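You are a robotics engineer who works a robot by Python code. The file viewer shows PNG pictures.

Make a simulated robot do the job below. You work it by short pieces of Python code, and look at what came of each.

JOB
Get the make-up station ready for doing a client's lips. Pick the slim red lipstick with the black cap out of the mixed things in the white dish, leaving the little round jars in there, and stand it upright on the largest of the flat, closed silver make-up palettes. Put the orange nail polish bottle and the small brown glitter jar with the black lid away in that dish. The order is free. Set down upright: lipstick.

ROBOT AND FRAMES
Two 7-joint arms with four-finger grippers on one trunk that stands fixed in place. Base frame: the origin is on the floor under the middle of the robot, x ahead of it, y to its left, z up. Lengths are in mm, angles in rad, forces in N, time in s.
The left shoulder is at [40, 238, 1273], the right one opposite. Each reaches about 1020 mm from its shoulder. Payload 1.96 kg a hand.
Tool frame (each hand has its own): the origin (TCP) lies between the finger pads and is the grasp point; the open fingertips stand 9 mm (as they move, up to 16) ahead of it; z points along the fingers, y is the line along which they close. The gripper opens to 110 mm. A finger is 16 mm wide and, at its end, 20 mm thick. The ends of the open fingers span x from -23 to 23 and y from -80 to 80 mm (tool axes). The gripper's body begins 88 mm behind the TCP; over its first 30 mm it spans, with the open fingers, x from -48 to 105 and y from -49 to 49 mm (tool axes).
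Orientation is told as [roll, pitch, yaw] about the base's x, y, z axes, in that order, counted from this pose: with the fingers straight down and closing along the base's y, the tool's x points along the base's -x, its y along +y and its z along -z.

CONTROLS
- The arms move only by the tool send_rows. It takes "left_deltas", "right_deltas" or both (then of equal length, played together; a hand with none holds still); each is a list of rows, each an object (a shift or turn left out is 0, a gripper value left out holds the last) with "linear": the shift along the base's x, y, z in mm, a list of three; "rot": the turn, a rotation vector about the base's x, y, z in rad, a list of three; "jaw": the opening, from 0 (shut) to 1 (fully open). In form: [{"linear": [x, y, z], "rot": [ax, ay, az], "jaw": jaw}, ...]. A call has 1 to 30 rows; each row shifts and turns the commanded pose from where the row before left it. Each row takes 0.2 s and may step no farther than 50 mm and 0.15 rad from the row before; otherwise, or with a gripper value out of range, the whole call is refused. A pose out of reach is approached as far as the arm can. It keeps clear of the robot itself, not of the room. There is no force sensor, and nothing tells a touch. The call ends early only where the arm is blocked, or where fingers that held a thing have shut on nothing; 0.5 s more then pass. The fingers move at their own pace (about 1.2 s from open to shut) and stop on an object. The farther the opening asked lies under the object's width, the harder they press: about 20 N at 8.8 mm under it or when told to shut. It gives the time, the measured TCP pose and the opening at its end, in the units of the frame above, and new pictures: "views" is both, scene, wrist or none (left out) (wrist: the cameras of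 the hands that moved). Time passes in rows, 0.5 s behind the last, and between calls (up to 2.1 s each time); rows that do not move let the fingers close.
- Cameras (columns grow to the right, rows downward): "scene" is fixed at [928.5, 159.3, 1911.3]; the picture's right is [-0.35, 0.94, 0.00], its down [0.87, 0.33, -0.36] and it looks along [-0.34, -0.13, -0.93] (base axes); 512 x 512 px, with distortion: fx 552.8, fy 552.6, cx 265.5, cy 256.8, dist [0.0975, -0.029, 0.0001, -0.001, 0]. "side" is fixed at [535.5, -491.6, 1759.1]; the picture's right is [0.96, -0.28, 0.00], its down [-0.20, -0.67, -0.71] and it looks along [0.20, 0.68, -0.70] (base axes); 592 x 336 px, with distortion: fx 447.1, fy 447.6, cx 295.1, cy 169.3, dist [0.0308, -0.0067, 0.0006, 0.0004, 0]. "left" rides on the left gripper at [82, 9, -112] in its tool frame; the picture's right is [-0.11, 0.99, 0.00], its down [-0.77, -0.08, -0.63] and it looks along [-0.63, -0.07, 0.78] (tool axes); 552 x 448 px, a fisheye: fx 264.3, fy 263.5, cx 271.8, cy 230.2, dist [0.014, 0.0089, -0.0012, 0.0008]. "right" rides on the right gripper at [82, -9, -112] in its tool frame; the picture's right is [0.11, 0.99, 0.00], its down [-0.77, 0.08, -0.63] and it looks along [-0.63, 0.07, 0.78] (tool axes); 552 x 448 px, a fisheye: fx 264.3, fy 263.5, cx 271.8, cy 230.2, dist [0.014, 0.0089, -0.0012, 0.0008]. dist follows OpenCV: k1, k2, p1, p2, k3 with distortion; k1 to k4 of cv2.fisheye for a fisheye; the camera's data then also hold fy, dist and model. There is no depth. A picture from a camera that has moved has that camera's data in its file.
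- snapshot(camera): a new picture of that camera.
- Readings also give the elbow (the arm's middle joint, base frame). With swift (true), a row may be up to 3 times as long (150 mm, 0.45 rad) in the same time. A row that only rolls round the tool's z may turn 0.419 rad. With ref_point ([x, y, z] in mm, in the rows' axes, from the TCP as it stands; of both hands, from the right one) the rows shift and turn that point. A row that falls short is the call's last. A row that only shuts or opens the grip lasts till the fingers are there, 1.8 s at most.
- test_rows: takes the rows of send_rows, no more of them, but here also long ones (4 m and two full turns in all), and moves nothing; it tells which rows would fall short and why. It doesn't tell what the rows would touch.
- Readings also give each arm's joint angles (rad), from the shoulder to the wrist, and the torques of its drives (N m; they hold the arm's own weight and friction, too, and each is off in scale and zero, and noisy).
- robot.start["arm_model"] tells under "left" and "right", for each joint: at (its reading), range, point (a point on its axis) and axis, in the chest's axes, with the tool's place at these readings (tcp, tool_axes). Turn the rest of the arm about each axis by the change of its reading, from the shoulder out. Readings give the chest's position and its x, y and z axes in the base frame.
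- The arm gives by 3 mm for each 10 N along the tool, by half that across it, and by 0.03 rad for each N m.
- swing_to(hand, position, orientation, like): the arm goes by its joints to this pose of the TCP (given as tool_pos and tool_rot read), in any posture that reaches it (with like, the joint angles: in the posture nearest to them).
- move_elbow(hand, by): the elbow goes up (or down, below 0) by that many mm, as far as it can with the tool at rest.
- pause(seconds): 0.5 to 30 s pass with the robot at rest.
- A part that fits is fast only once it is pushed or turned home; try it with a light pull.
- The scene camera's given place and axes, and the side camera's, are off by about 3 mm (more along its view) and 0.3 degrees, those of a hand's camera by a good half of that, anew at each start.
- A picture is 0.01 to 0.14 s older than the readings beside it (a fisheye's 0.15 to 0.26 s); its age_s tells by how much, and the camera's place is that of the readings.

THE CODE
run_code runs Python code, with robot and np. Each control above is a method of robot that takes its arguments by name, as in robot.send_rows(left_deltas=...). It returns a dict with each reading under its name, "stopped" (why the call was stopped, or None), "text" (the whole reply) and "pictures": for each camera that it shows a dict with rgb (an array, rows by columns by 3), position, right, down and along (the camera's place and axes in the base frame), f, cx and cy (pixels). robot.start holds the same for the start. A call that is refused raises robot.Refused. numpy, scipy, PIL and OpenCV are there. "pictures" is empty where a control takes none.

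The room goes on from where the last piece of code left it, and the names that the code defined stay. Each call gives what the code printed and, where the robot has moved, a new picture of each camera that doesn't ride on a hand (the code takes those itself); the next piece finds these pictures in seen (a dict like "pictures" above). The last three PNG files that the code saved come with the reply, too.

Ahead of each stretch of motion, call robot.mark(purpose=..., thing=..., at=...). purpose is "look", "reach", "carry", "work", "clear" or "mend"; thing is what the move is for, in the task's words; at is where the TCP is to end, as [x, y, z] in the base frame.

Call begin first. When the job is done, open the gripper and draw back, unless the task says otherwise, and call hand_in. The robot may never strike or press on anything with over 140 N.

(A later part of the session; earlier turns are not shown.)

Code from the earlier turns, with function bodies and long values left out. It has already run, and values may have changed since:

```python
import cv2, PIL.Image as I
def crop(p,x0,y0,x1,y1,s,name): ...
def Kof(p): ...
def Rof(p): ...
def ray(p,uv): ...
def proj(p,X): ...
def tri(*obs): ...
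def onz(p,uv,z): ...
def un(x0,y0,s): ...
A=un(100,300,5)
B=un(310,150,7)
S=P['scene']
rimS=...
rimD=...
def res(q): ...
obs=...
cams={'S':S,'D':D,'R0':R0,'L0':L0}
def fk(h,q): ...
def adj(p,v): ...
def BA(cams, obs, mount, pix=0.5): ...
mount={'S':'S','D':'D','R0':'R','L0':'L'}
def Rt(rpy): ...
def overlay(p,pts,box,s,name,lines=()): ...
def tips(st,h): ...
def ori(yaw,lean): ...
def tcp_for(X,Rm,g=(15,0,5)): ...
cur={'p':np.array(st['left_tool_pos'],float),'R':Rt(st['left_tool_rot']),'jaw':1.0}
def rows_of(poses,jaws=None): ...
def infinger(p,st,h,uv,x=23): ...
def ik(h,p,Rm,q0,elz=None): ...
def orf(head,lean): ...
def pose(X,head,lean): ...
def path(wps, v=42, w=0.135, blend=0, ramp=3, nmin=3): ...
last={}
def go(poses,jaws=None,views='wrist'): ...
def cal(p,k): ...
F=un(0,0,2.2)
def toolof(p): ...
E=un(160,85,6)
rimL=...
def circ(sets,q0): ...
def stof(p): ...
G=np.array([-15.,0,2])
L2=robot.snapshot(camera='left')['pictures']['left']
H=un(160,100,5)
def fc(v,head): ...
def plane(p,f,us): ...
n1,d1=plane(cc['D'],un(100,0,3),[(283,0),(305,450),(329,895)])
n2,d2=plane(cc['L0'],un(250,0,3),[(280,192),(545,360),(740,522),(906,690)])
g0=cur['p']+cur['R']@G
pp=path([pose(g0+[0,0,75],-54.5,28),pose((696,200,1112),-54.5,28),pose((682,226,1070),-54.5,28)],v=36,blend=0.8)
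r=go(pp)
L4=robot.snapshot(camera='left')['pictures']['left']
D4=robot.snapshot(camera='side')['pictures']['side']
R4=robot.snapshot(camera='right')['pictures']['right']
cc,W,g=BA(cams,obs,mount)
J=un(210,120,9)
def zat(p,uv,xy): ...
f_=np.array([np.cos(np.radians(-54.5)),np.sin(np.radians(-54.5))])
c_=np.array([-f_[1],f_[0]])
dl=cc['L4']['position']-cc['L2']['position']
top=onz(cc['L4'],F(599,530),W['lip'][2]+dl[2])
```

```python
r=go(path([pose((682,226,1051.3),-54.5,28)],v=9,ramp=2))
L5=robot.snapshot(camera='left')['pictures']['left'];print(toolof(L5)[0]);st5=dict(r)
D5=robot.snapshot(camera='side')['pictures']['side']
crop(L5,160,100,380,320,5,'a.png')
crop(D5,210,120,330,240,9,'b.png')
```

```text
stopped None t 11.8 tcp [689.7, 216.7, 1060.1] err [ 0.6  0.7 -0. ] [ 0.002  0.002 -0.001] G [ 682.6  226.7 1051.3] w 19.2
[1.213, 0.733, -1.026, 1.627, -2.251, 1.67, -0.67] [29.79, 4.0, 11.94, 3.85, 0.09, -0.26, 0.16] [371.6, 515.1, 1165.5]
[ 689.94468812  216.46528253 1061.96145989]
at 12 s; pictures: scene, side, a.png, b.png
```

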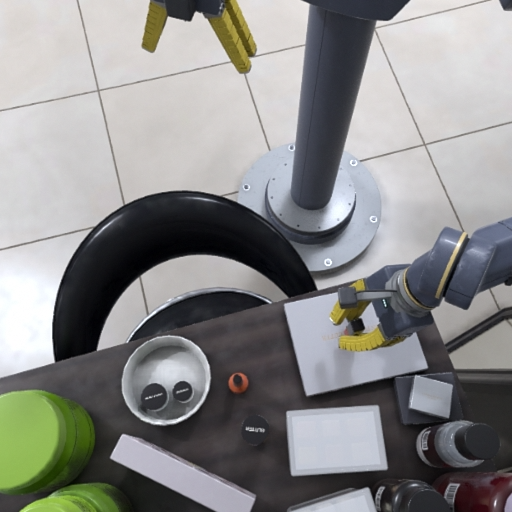

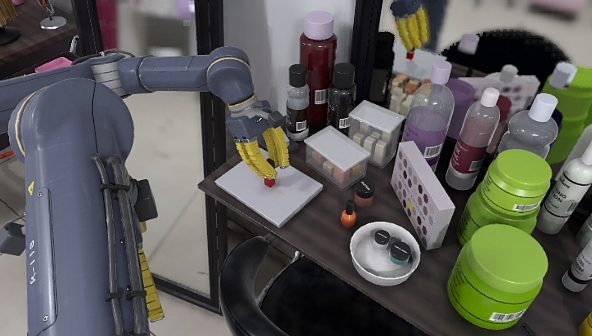

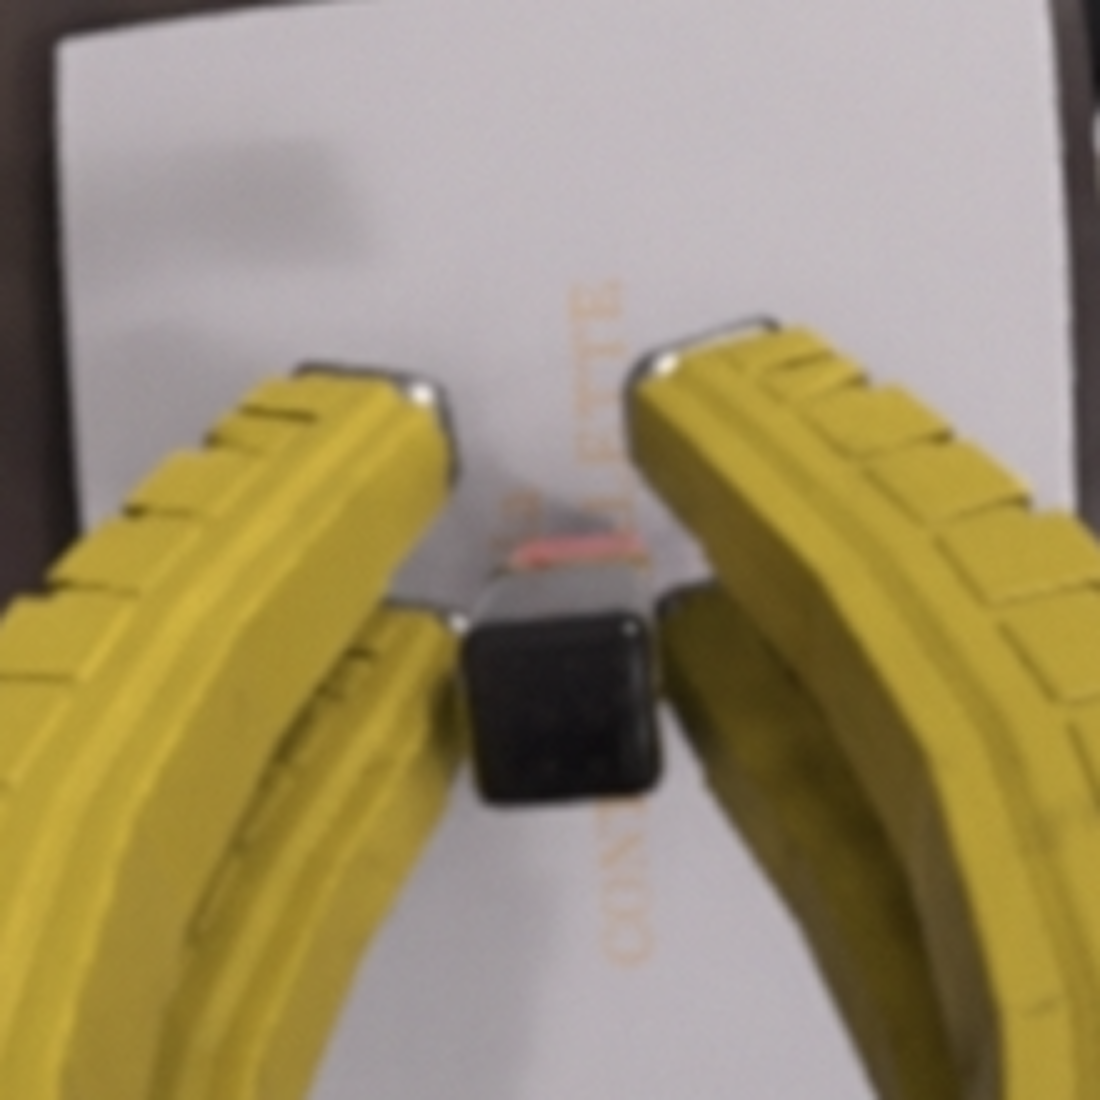

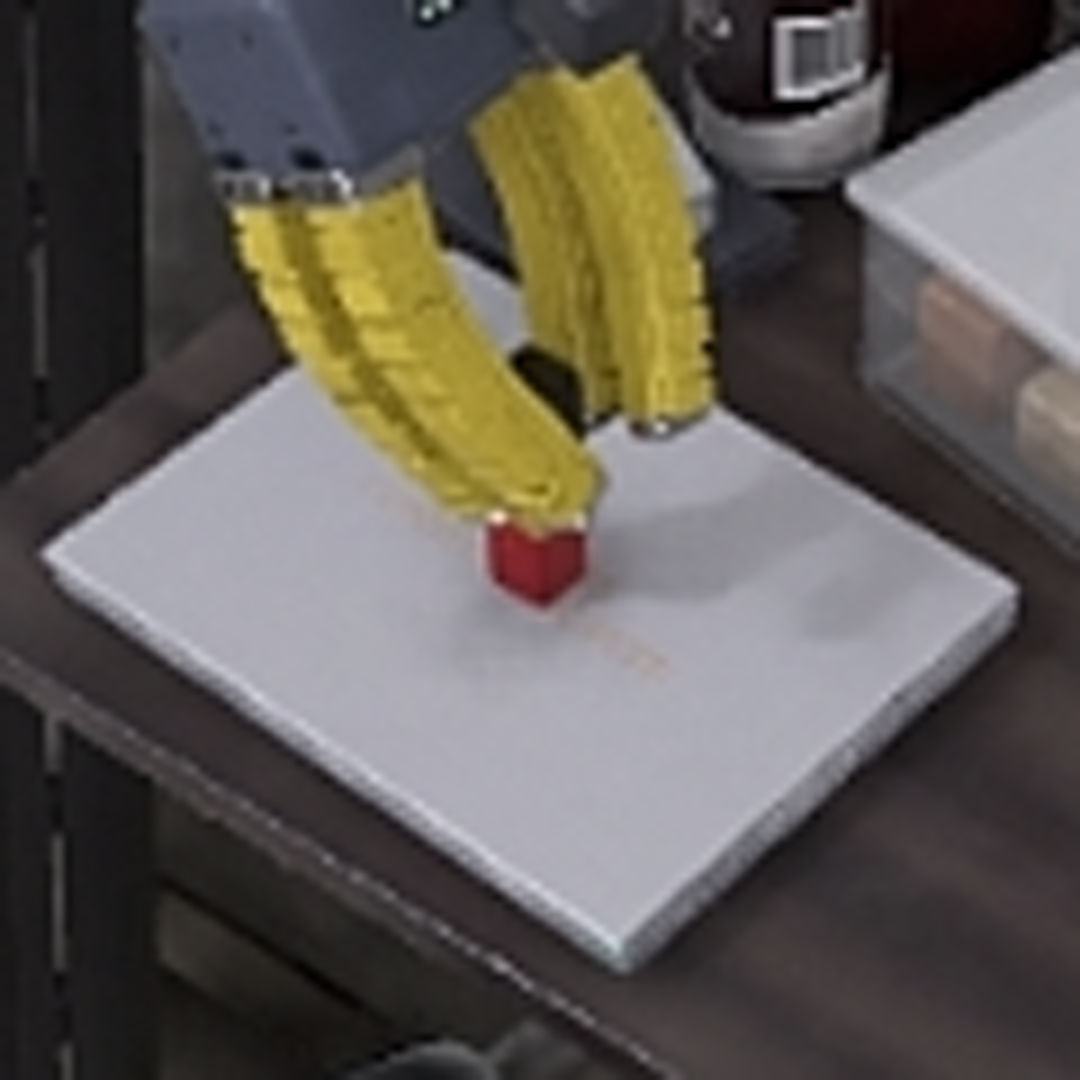

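```python
pp=path([pose((682,226,1108),-54.5,28),pose((866,132,1104),-55,32),pose((880,130,1068),-55,32)],v=38,blend=0.6)
t=robot.test_rows(left_deltas=rows_of(pp+[pose((881,130,1045),-55,32),pose((882,130,1019),-55,32),pose((881,130,1085),-55,32),pose((850,-62,1085),-55,32),pose((850,-62,1025),-55,32)]));print(t['text'])
assert 'every row is in reach' in t['text']
robot.mark(purpose='clear',thing='lipstick',at=[float(a) for a in cur['p']])
go([(cur['p'],cur['R'])],[0.5],views='none')
robot.mark(purpose='reach',thing='small brown glitter jar with the black lid',at=[float(a) for a in pose((881,130,1021),-55,32)[0]])
r=go(pp)
L6=robot.snapshot(camera='left')['pictures']['left'];print(toolof(L6)[0]);st6=dict(r)
crop(L6,0,0,552,448,2.2,'a.png')
crop(L6,160,100,380,320,5,'b.png')
```

```text
every row is in reach
stopped None t 12.8 tcp [690.4, 215.5, 1058.5] err [ 1.3 -0.5 -1.6] [ 0.002  0.002 -0.001] G [ 683.3  225.5 1049.7] w 56.4
[1.21, 0.733, -1.026, 1.627, -2.253, 1.669, -0.67] [31.38, 4.08, 14.07, 5.09, 0.29, -0.42, 0.18] [372.4, 513.2, 1167.5]
stopped None t 15.5 tcp [888.2, 122.2, 1076.8] err [ 1.5  1.8 -0.8] [ 0.     0.    -0.002] G [ 881.5  131.8 1067.2] w 56.4
[1.456, 0.171, -1.038, 0.511, -2.162, 1.52, -1.161] [41.31, 0.86, 7.73, 7.36, 0.56, -0.34, 0.22] [480.5, 284.2, 1240.0]
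[ 886.32166923  123.49171818 1079.86890707]
at 15 s; pictures: scene, side, a.png, b.png
```

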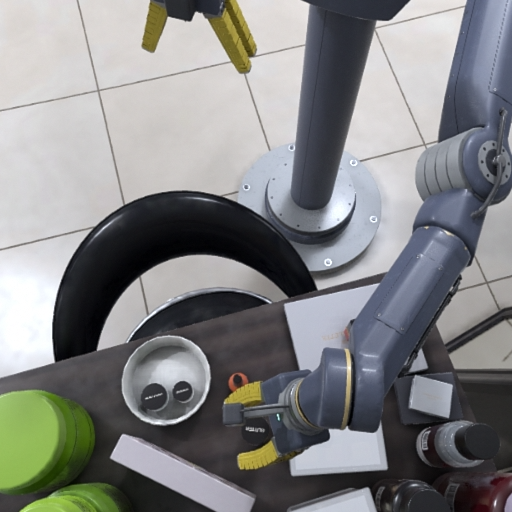

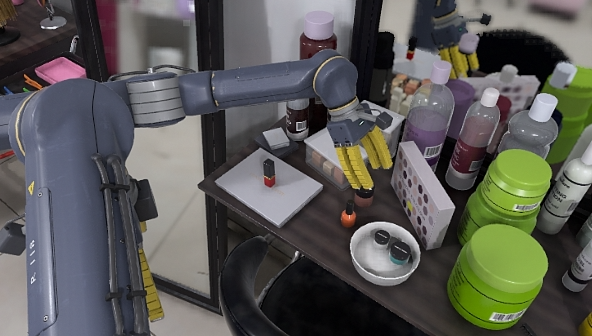

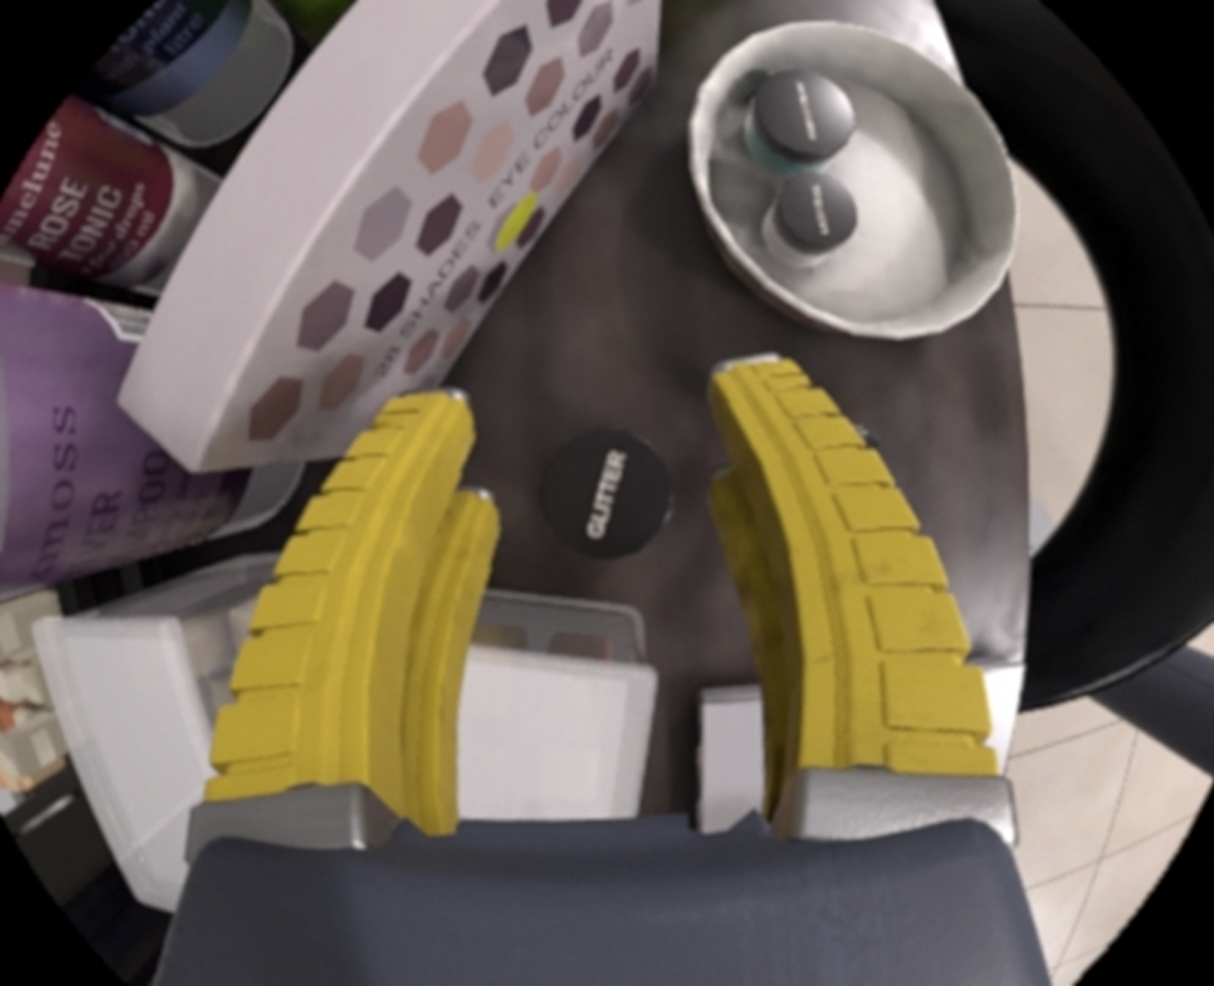

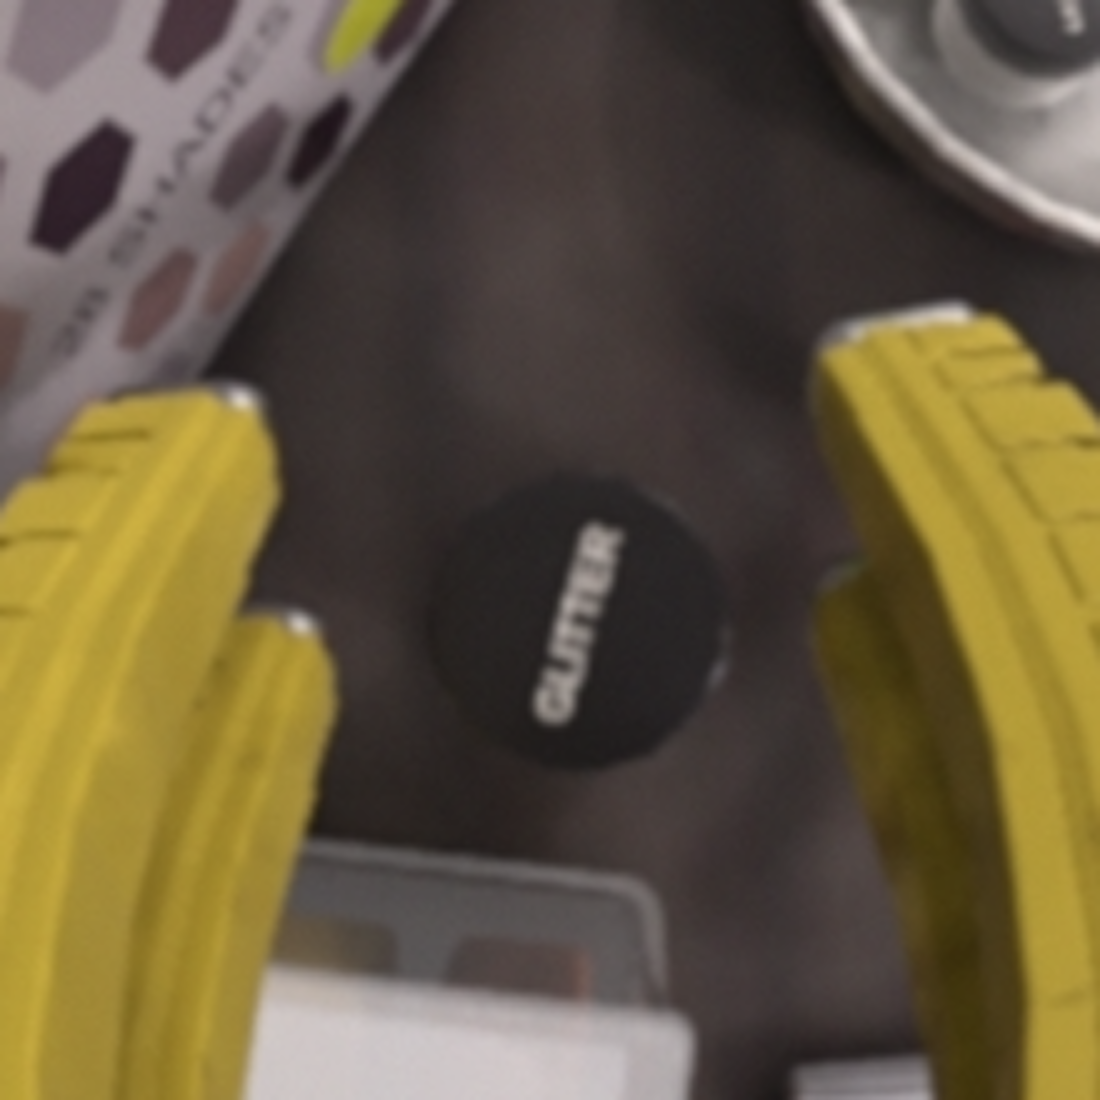

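```python
cams['L6']=L6;mount['L6']='L'
obs['gl'].append(('L6',H(578,622)));obs['jb'].append(('L6',F(805,111)));obs['js'].append(('L6',F(821,209)));obs['cb1'].append(('L6',H(696,1024)));obs['bx3'].append(('L6',F(191,472)))
cc,W,g=BA(cams,obs,mount)
print('shift',cc['L6']['position']-cal(L6,'L')['position'])
a,Q=toolof(L6);Gw=a+Q@G
for c in(L6,cal(L6,'L')):
    X=onz(c,H(578,622),1030);print(X,fc(X-Gw,-55),np.linalg.norm(onz(c,H(428,622),1030)-onz(c,H(728,622),1030)))
    print([fc(onz(c,H(*u),1054)-X,-55) for u in[(270,968),(690,1016)]])
crop(robot.snapshot(camera='side')['pictures']['side'],310,130,430,250,9,'a.png')
```

```text
D [-1.1  0.  -0.3  0.4 -0.   0.3]
L [ 1.   0.6  0.9 -0.2 -0.2 -0.8]
R [ 0.3  0.1 -0.  -0.   0.4 -0.2]
S [-0.1  1.2 -0.8 -0.8  1.3 -0.1]
lip [ 824.8  -27.9 1058.6] S[0.3 0.1] D[-0.4  0.3] R0[-0.2  0.5] L1[ 0.2 -0.1] L2[-0.2 -0. ]
pol [ 821.8   79.5 1047.6] S[0.4 0.2] D[-0.2  0.5] R0[ 0.1 -0.2] L0[-0.4  0.7]
gl [ 880.5  130.3 1029.5] S[-0.  -0.5] D[0.2 0.3] R0[0.1 0.1] L0[ 0.4 -1. ] L4[-0.5 -0.2] L6[-0.  -0.1]
js [ 865.1    1.8 1015.4] S[ 0.3 -0.2] D[-0.1  0.1] L6[-0.1 -0.2]
jb [ 888.3  -37.3 1010.3] S[0.3 0.3] D[-0.1 -0. ] L1[ 0.1 -0.2] L6[ 0.1 -0.1]
bx1 [ 952.3  -34.6 1107.7] S[-0.4 -0.2] D[-0.1  0.4] R0[ 0.3 -0.3] L1[-0.2  0.1]
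bx2 [ 985.1  -36.7 1109.2] S[ 0.1 -0. ] D[ 0.4 -0.7] R0[-0.2  0. ] L1[0.3 0. ]
cb1 [ 841.3  165.5 1054.3] S[-0.  -0.1] D[ 0.2 -0.3] L0[-0.5  0.4] L4[0.5 0.1] L6[-0.3  0.2]
cb2 [ 784.5  291.7 1054. ] S[-0.2  0.2] D[-0.1  0. ] L0[0.3 0.7] L4[0.3 0. ]
p1 [670.1 103.2 997.3] S[-0.2  0.1] D[-0.4  0.3] L0[0.2 0.2] L4[-0.  0.]
p2 [558.1 274.4 997.1] S[ 0.3 -0.1] D[ 0.1 -0.2] L0[-0.3  0. ]
p3 [689.1 360.3 997.4] S[0.2 0.3] D[-0.2  0.5] L0[-0.2 -0.1]
p4 [801.  189.1 997.1] S[-0.1 -0.4] D[-0.1 -0.4] L0[-0.1 -0.8] L4[-0.4 -0.1]
tb [518.6 290.3 981.7] S[-0.6 -0.2] D[ 0.4 -0.1] L0[ 0.6 -0.2]
bx3 [ 962.7  162.6 1111.9] S[-1.   1.3] D[-0.9 -0.4] L1[-0.4  0.6] L6[ 0.5 -0. ]
cb3 [ 865.3  327.2 1055.7] S[ 0.  -0.1] D[ 0.5 -0.3] L4[0.1 0. ]
cb4 [ 921.9  201.9 1054.4] S[ 0.4 -0.2] D[0.7 0. ] L4[ 0.1 -0. ]
shift [-0.02225772 -0.42677078 -1.57307849]
[ 882.6  130.7 1030. ] [  3.6   1.1 -40.2] 43.23944958021549
[array([-41.2,  44.6,  24. ]), array([-51.5, -11.4,  24. ])]
[ 880.5  131.  1030. ] [  2.2  -0.5 -40.2] 42.70667395150316
[array([-40.7,  43.9,  24. ]), array([-50.7, -11.5,  24. ])]
at 15 s; pictures: a.png
```

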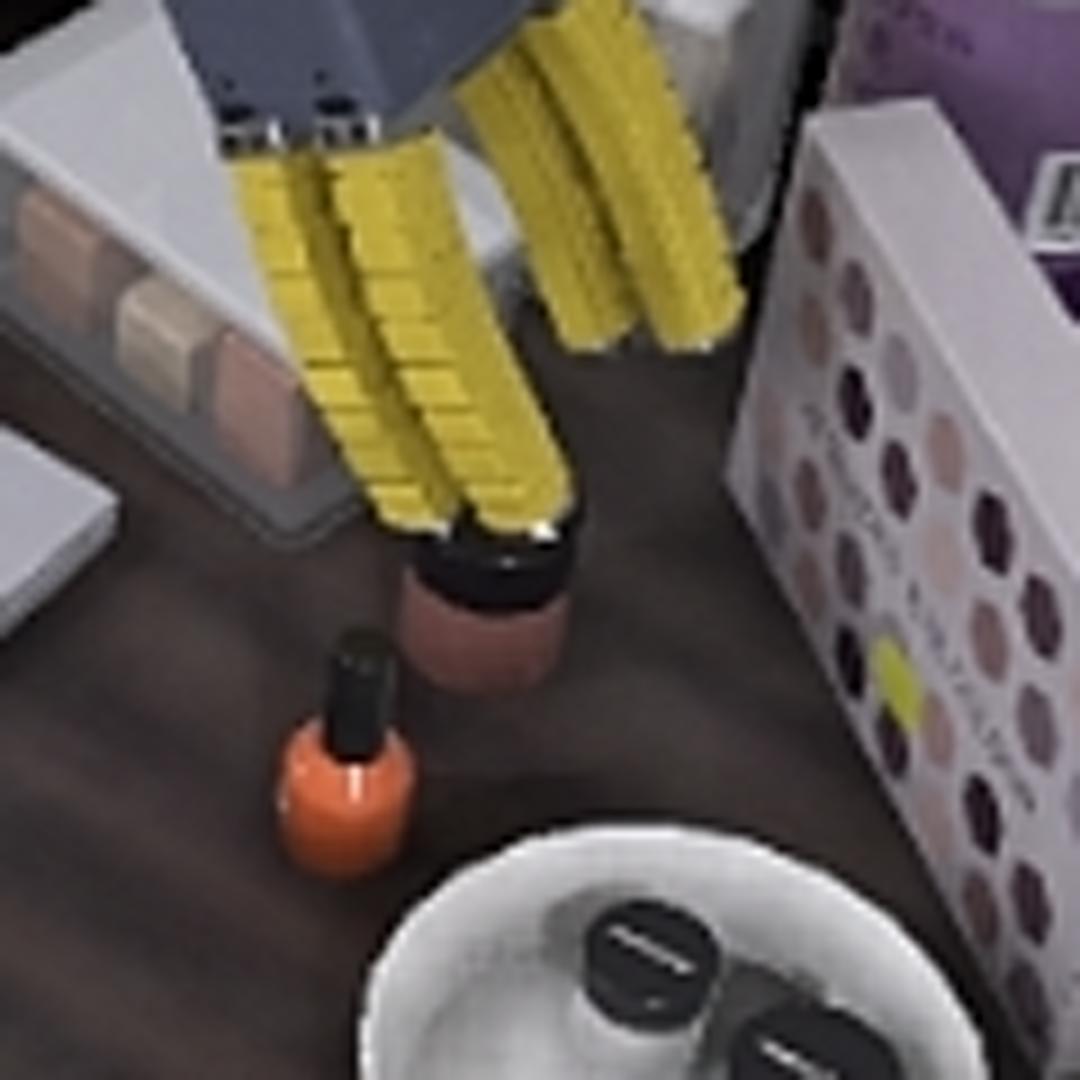

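```python
r=go(path([pose((882.0,128.8,1022.3),-55,32)],v=18,ramp=2))
L7=robot.snapshot(camera='left')['pictures']['left'];a,Q=toolof(L7);Gw=a+Q@G;print(Gw)
overlay(L7,[a+Q@[x,y,2] for x in(-23,-7,7,23) for y in(-28,28)]+[Gw,Gw+[0,0,1030-Gw[2]]],(160,100,380,320),5,'a.png')
crop(robot.snapshot(camera='side')['pictures']['side'],310,130,430,250,9,'b.png')
crop(robot.snapshot(camera='right')['pictures']['right'],270,260,390,380,8,'c.png')
```

```text
stopped None t 16.9 tcp [888.8, 121.6, 1032.4] err [0.1 2.4 0.5] [ 0.001 -0.    -0.001] G [ 882.1  131.2 1022.8] w 56.4
[1.41, 0.145, -1.03, 0.447, -2.143, 1.449, -1.192] [41.01, 0.58, 7.08, 7.93, 0.62, -0.25, 0.26] [479.7, 275.4, 1218.0]
[ 882.90840608  131.09634238 1023.85688745]
at 17 s; pictures: scene, side, a.png, b.png, c.png
```

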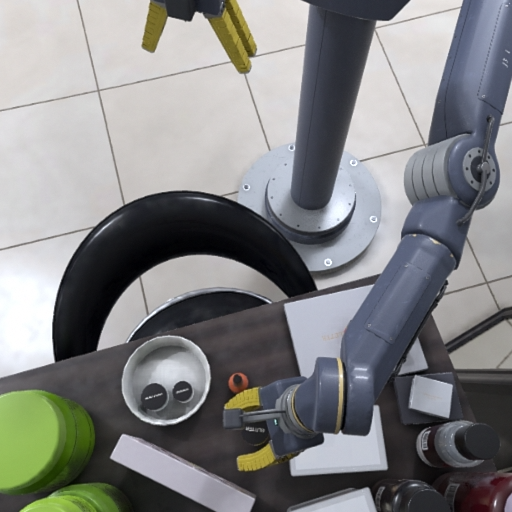

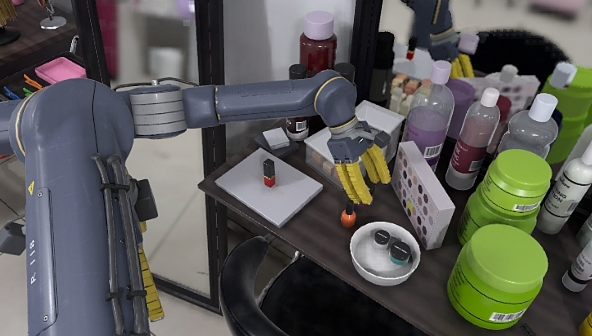

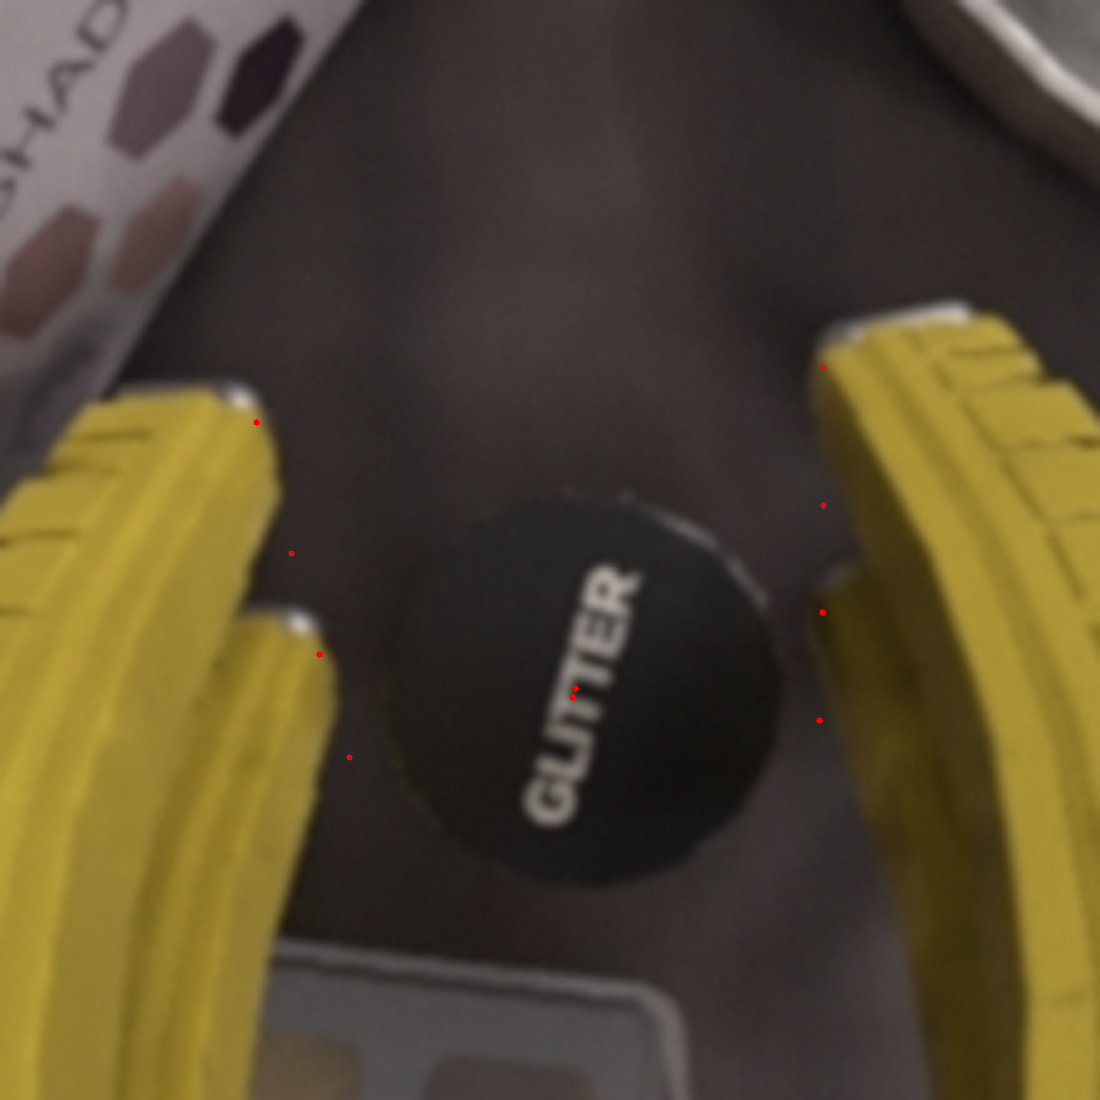

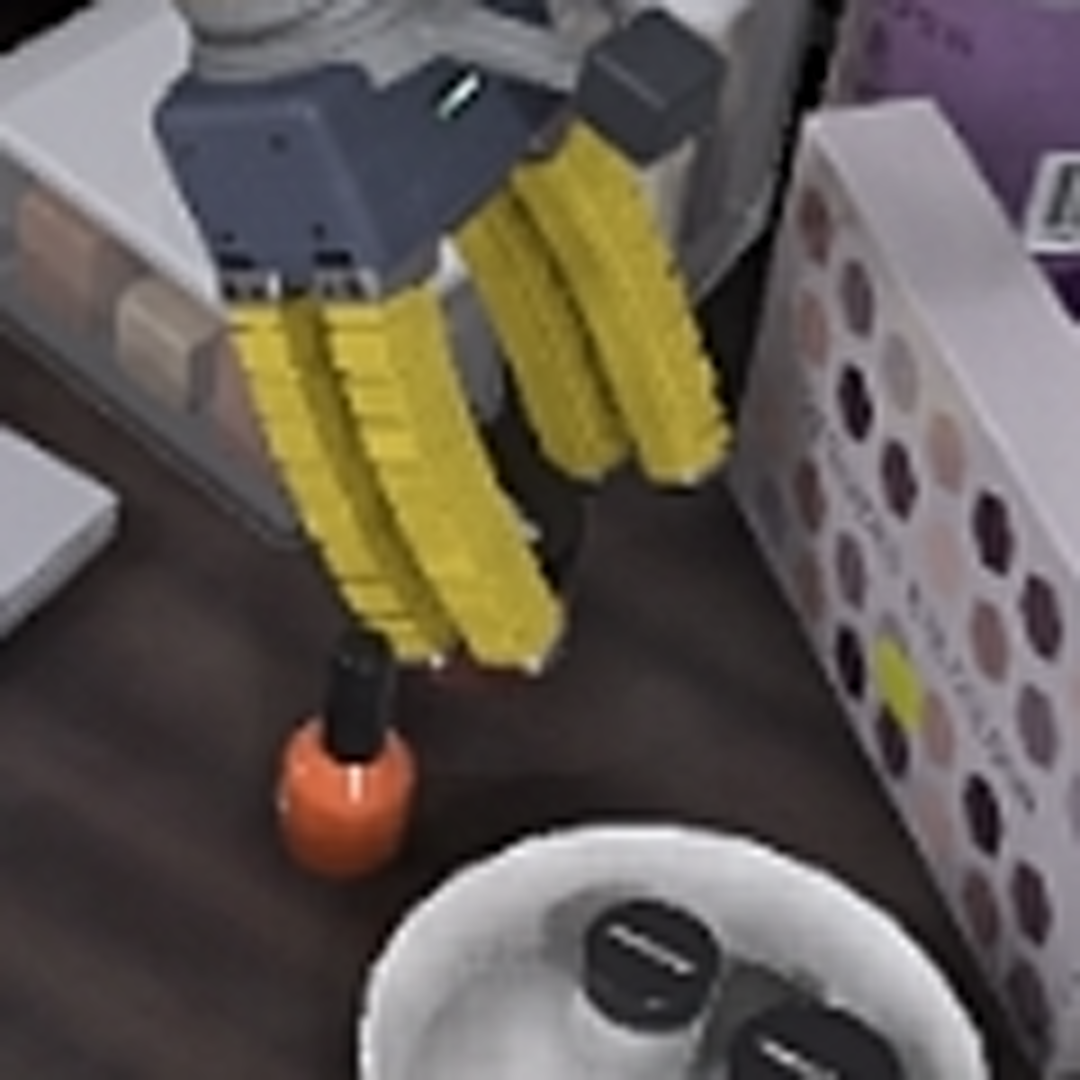

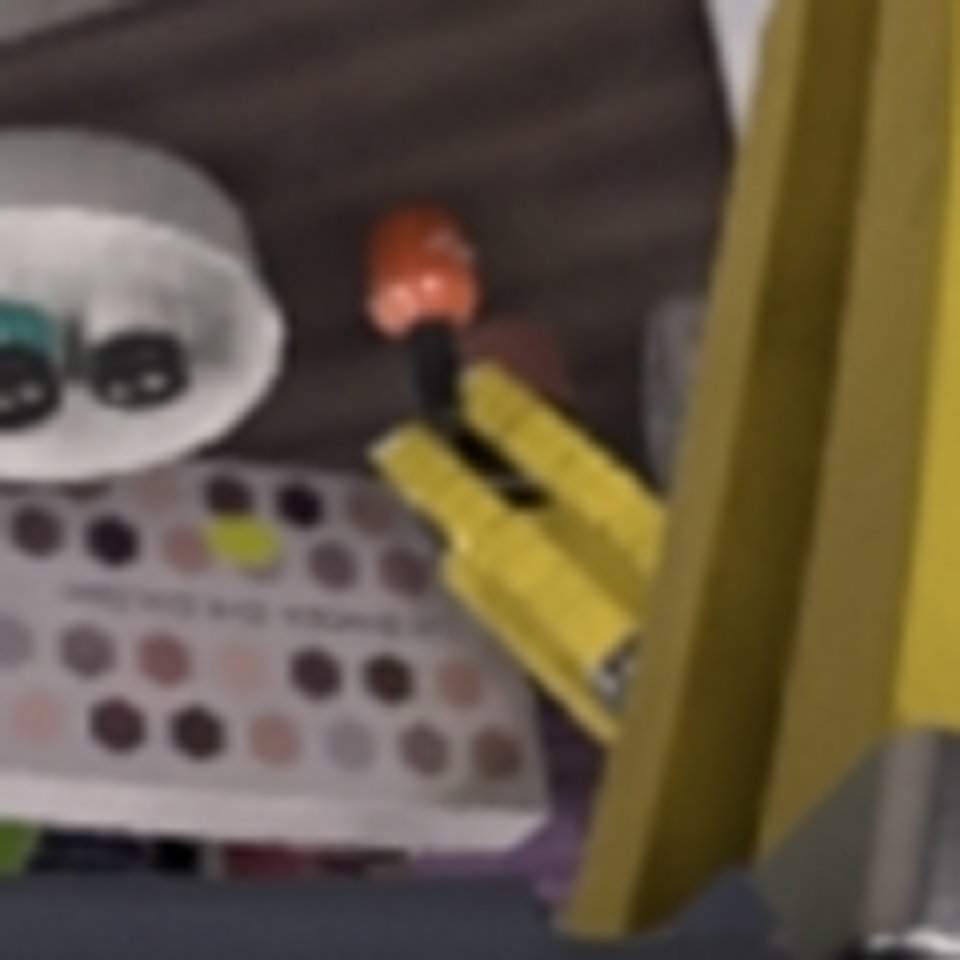

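```python
r=go([(cur['p'],cur['R'])],[0.0])
L8=robot.snapshot(camera='left')['pictures']['left'];a,Q=toolof(L8);print(a+Q@G)
crop(L8,160,100,380,320,5,'a.png')
g0=cur['p']+cur['R']@G
pp=path([pose(g0+[0,-2,72],-55,32),pose((868,50,1102),-38,32),pose((827,-20,1094),-18,32),pose((825,-24,1068),-16,32)],v=32,blend=0.6)
print(len(pp),robot.test_rows(left_deltas=rows_of(pp+[pose((825,-24,1026),-16,32)]))['text'])
rim=circ(((cc['S'],A,rimS),(cc['D'],B,rimD),(cc['L1'],E,rimL)),[850,-30,1015,70])
print('jar bottom', zat(cc['D'],un(310,130,9)(470,693),W['gl'][:2]-21*np.array([.485,.875])),'polish bottom',zat(cc['D'],un(310,130,9)(335,879),W['pol'][:2]-14*np.array([.45,.89])))
```

```text
stopped None t 18.1 tcp [888.5, 121.9, 1032.7] err [-0.2  2.7  0.8] [ 0.    -0.001  0.001] G [ 881.8  131.4 1023. ] w 41.6
[1.408, 0.147, -1.03, 0.45, -2.142, 1.449, -1.19] [39.76, -0.24, 6.71, 6.72, 0.46, -0.08, 0.15] [477.8, 276.3, 1219.4]
[ 882.72315126  131.31672008 1024.22328863]
12 every row is in reach
[ 857.   -29.3 1014.1   70.4] [ 0.5 -0.1  0.3  0.3 -0.9 -2.6 -1.1  0.6  0.7  0.4  0.5 -0.2  0.6  0.1 -0.8 -0.5 -0.  -1.8 -0.7 -2.5 -1.2  0.3  1.4 -0.2  1.6  0.9  0.1  0.6  1.
 -0.   0.   0.2 -0.2  0.4  0.5  0.7  1.2]
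jar bottom (array([869.9, 112.2, 981.2]), np.float64(0.5)) polish bottom (array([815.6,  66.9, 979.9]), np.float64(0.1))
at 18 s; pictures: scene, side, a.png
```

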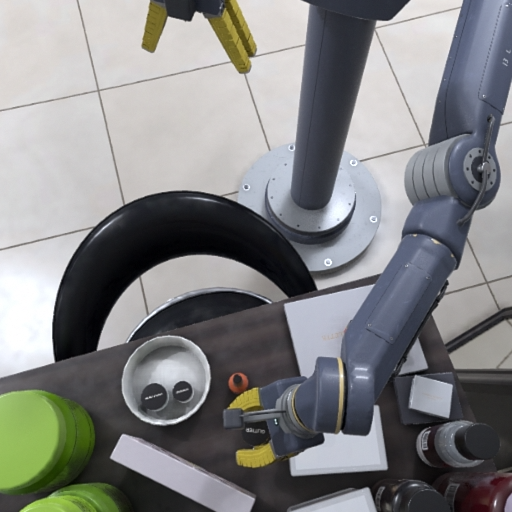

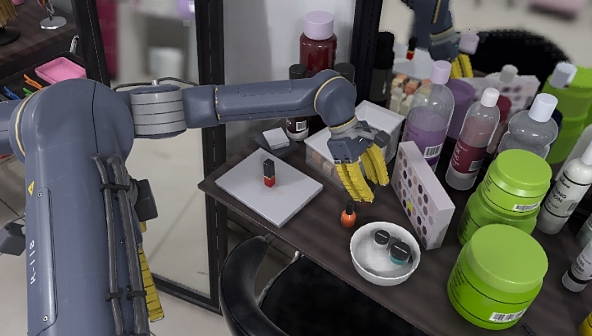

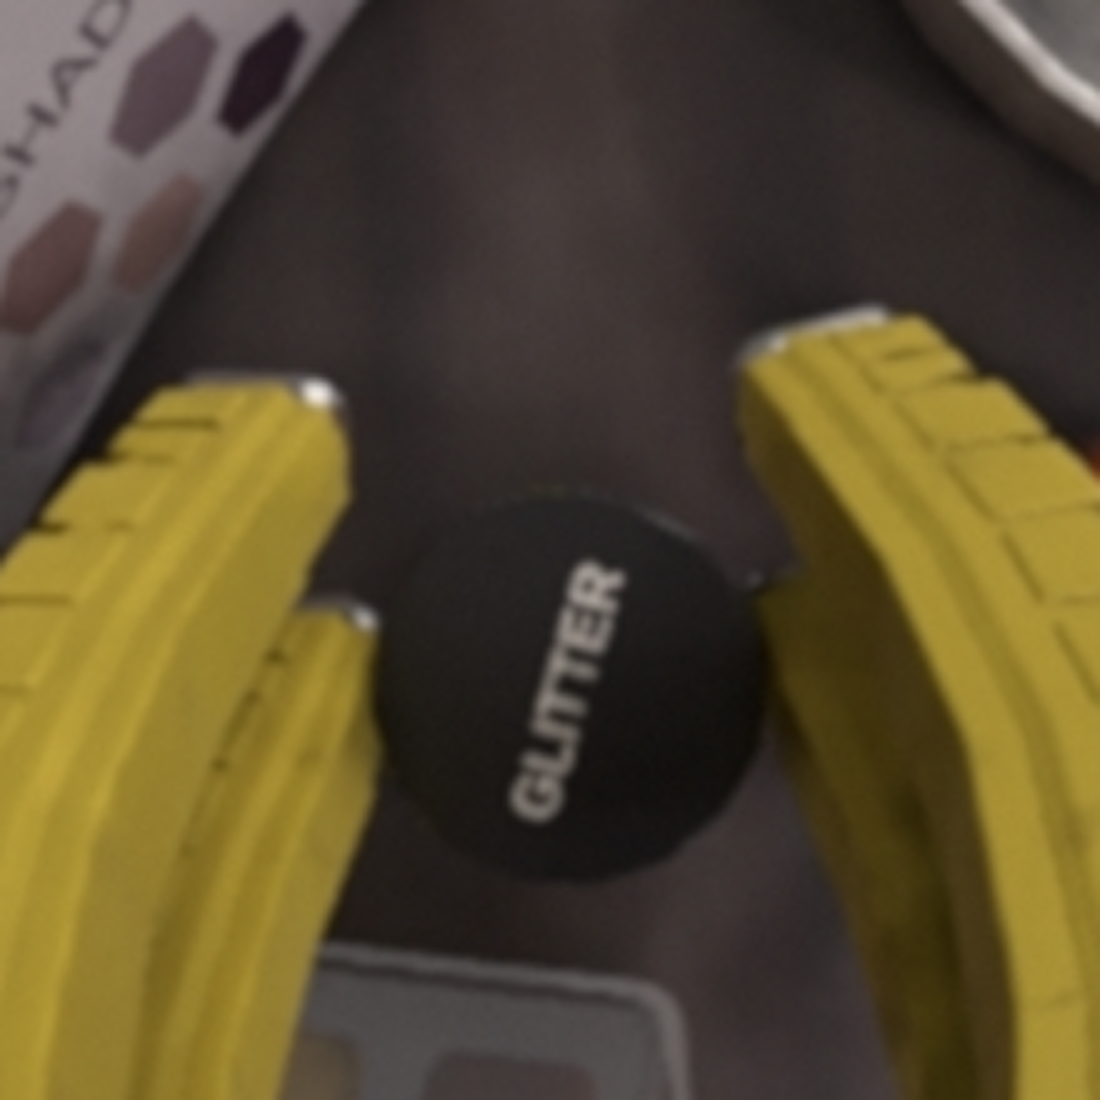

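```python
robot.mark(purpose='carry',thing='glitter jar into the white dish',at=[float(a) for a in pose((825,-24,1028),-16,32)[0]])
r=go(pp)
L9=robot.snapshot(camera='left')['pictures']['left'];a,Q=toolof(L9);print(a+Q@G)
D9=robot.snapshot(camera='side')['pictures']['side']
crop(L9,160,70,380,290,5,'a.png')
crop(D9,320,170,440,300,8,'b.png')
```

```text
stopped stopped in row 8 (left hand): the held thing left the tool; the commanded pose is now the measured one t 20.0 tcp [867.7, 23.0, 1109.8] err [31.5 50.2 32.2] [ 0.005 -0.001 -0.276] G [ 857.8   29.2 1100.2] w 1.4
[1.442, 0.134, -1.112, 0.876, -2.461, 1.499, -0.328] [39.87, 1.03, 10.63, 5.8, 0.04, -0.54, 0.12] [482.1, 267.3, 1231.1]
[ 858.28526596   28.41336524 1101.07427919]
at 20 s; pictures: scene, side, a.png, b.png
```

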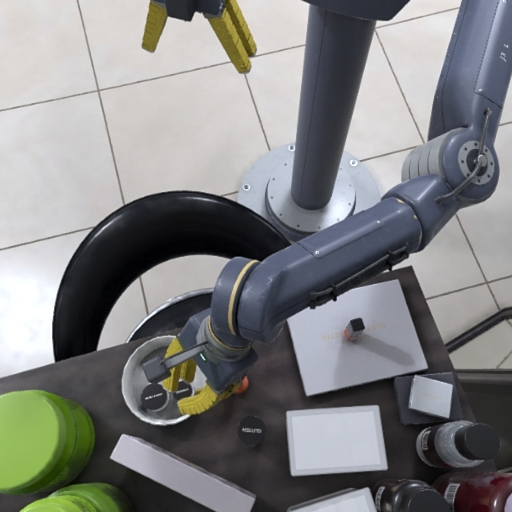

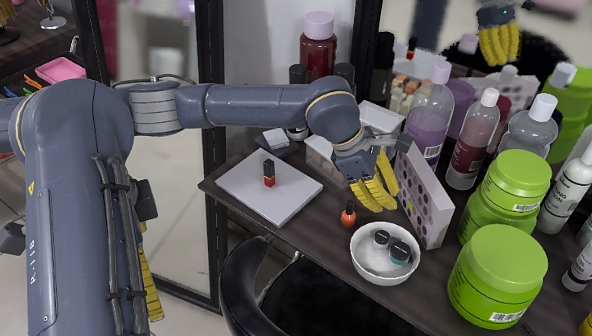

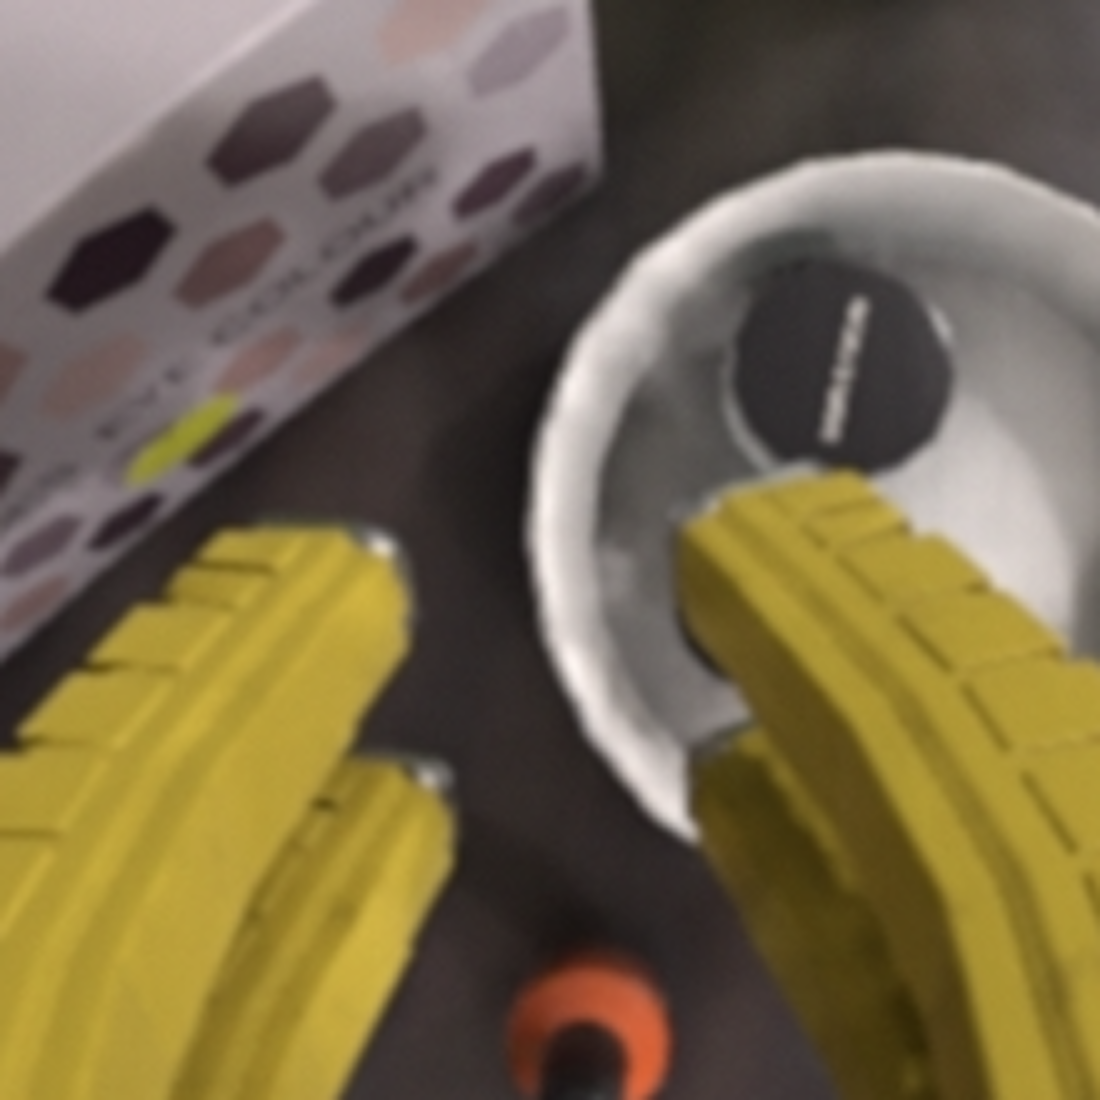

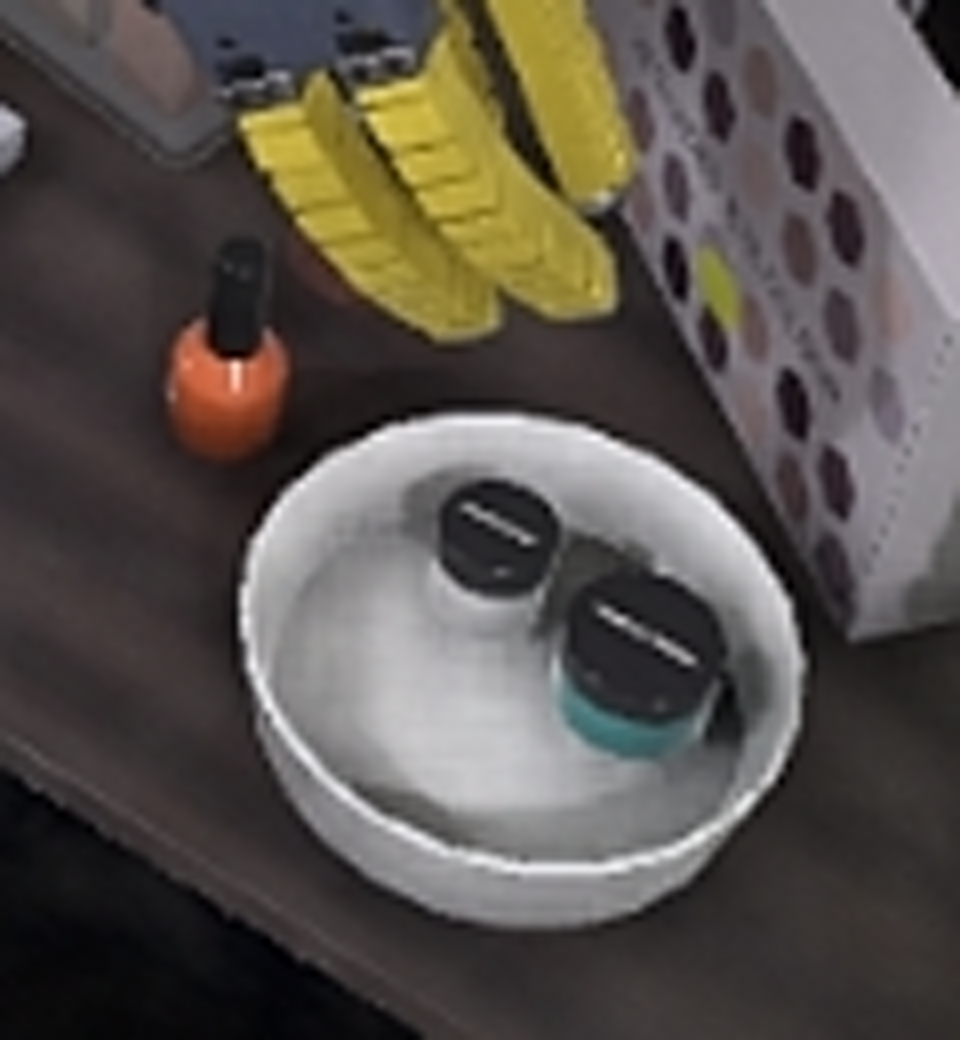

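```python
print(r['text'])
S10=robot.snapshot(camera='scene')['pictures']['scene'];R10=robot.snapshot(camera='right')['pictures']['right'];L10=robot.snapshot(camera='left')['pictures']['left']
print(toolof(L10)[0])
im=np.hstack([S['rgb'][390:490,215:315],S10['rgb'][390:490,215:315]]);I.fromarray(cv2.resize(im,None,fx=7,fy=7,interpolation=cv2.INTER_CUBIC)).save('a.png')
crop(R10,240,250,380,380,8,'b.png')
crop(L10,0,0,552,448,2.2,'c.png')
```

```text
clock: 20.0
left_tool_pos: [867.7, 23.0, 1109.8]
left_tool_rot: [-0.006, 0.557, 2.583]
left_grip_width: 1.4
left_joint angles: [1.442, 0.134, -1.112, 0.876, -2.461, 1.499, -0.328]
left_joint torques: [39.87, 1.03, 10.63, 5.8, 0.04, -0.54, 0.12]
left_elbow: [482.1, 267.3, 1231.1]
right_tool_pos: [428.7, -123.5, 1265.7]
right_tool_rot: [-0.001, -0.001, 0.093]
right_grip_width: 110.0
right_joint angles: [1.845, 0.572, -1.26, 2.082, -1.991, 2.332, -2.489]
right_joint torques: [21.8, -2.05, 7.7, -4.23, 0.24, -0.62, -0.11]
right_elbow: [412.1, -453.7, 1389.3]
left joints allow a turn about the tool's z of: [2.793, -3.491]
chest position: [0.3, -0.3, 1273.3]
chest axes: [[1.0, 0.0, 0.0001], [0.0, 1.0, 0.0002], [-0.0001, -0.0002, 1.0]]
stopped in row 8 (left hand): the held thing left the tool; the commanded pose is now the measured one
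[ 868.19168287   22.23852554 1110.70374655]
at 20 s; pictures: a.png, b.png, c.png
```

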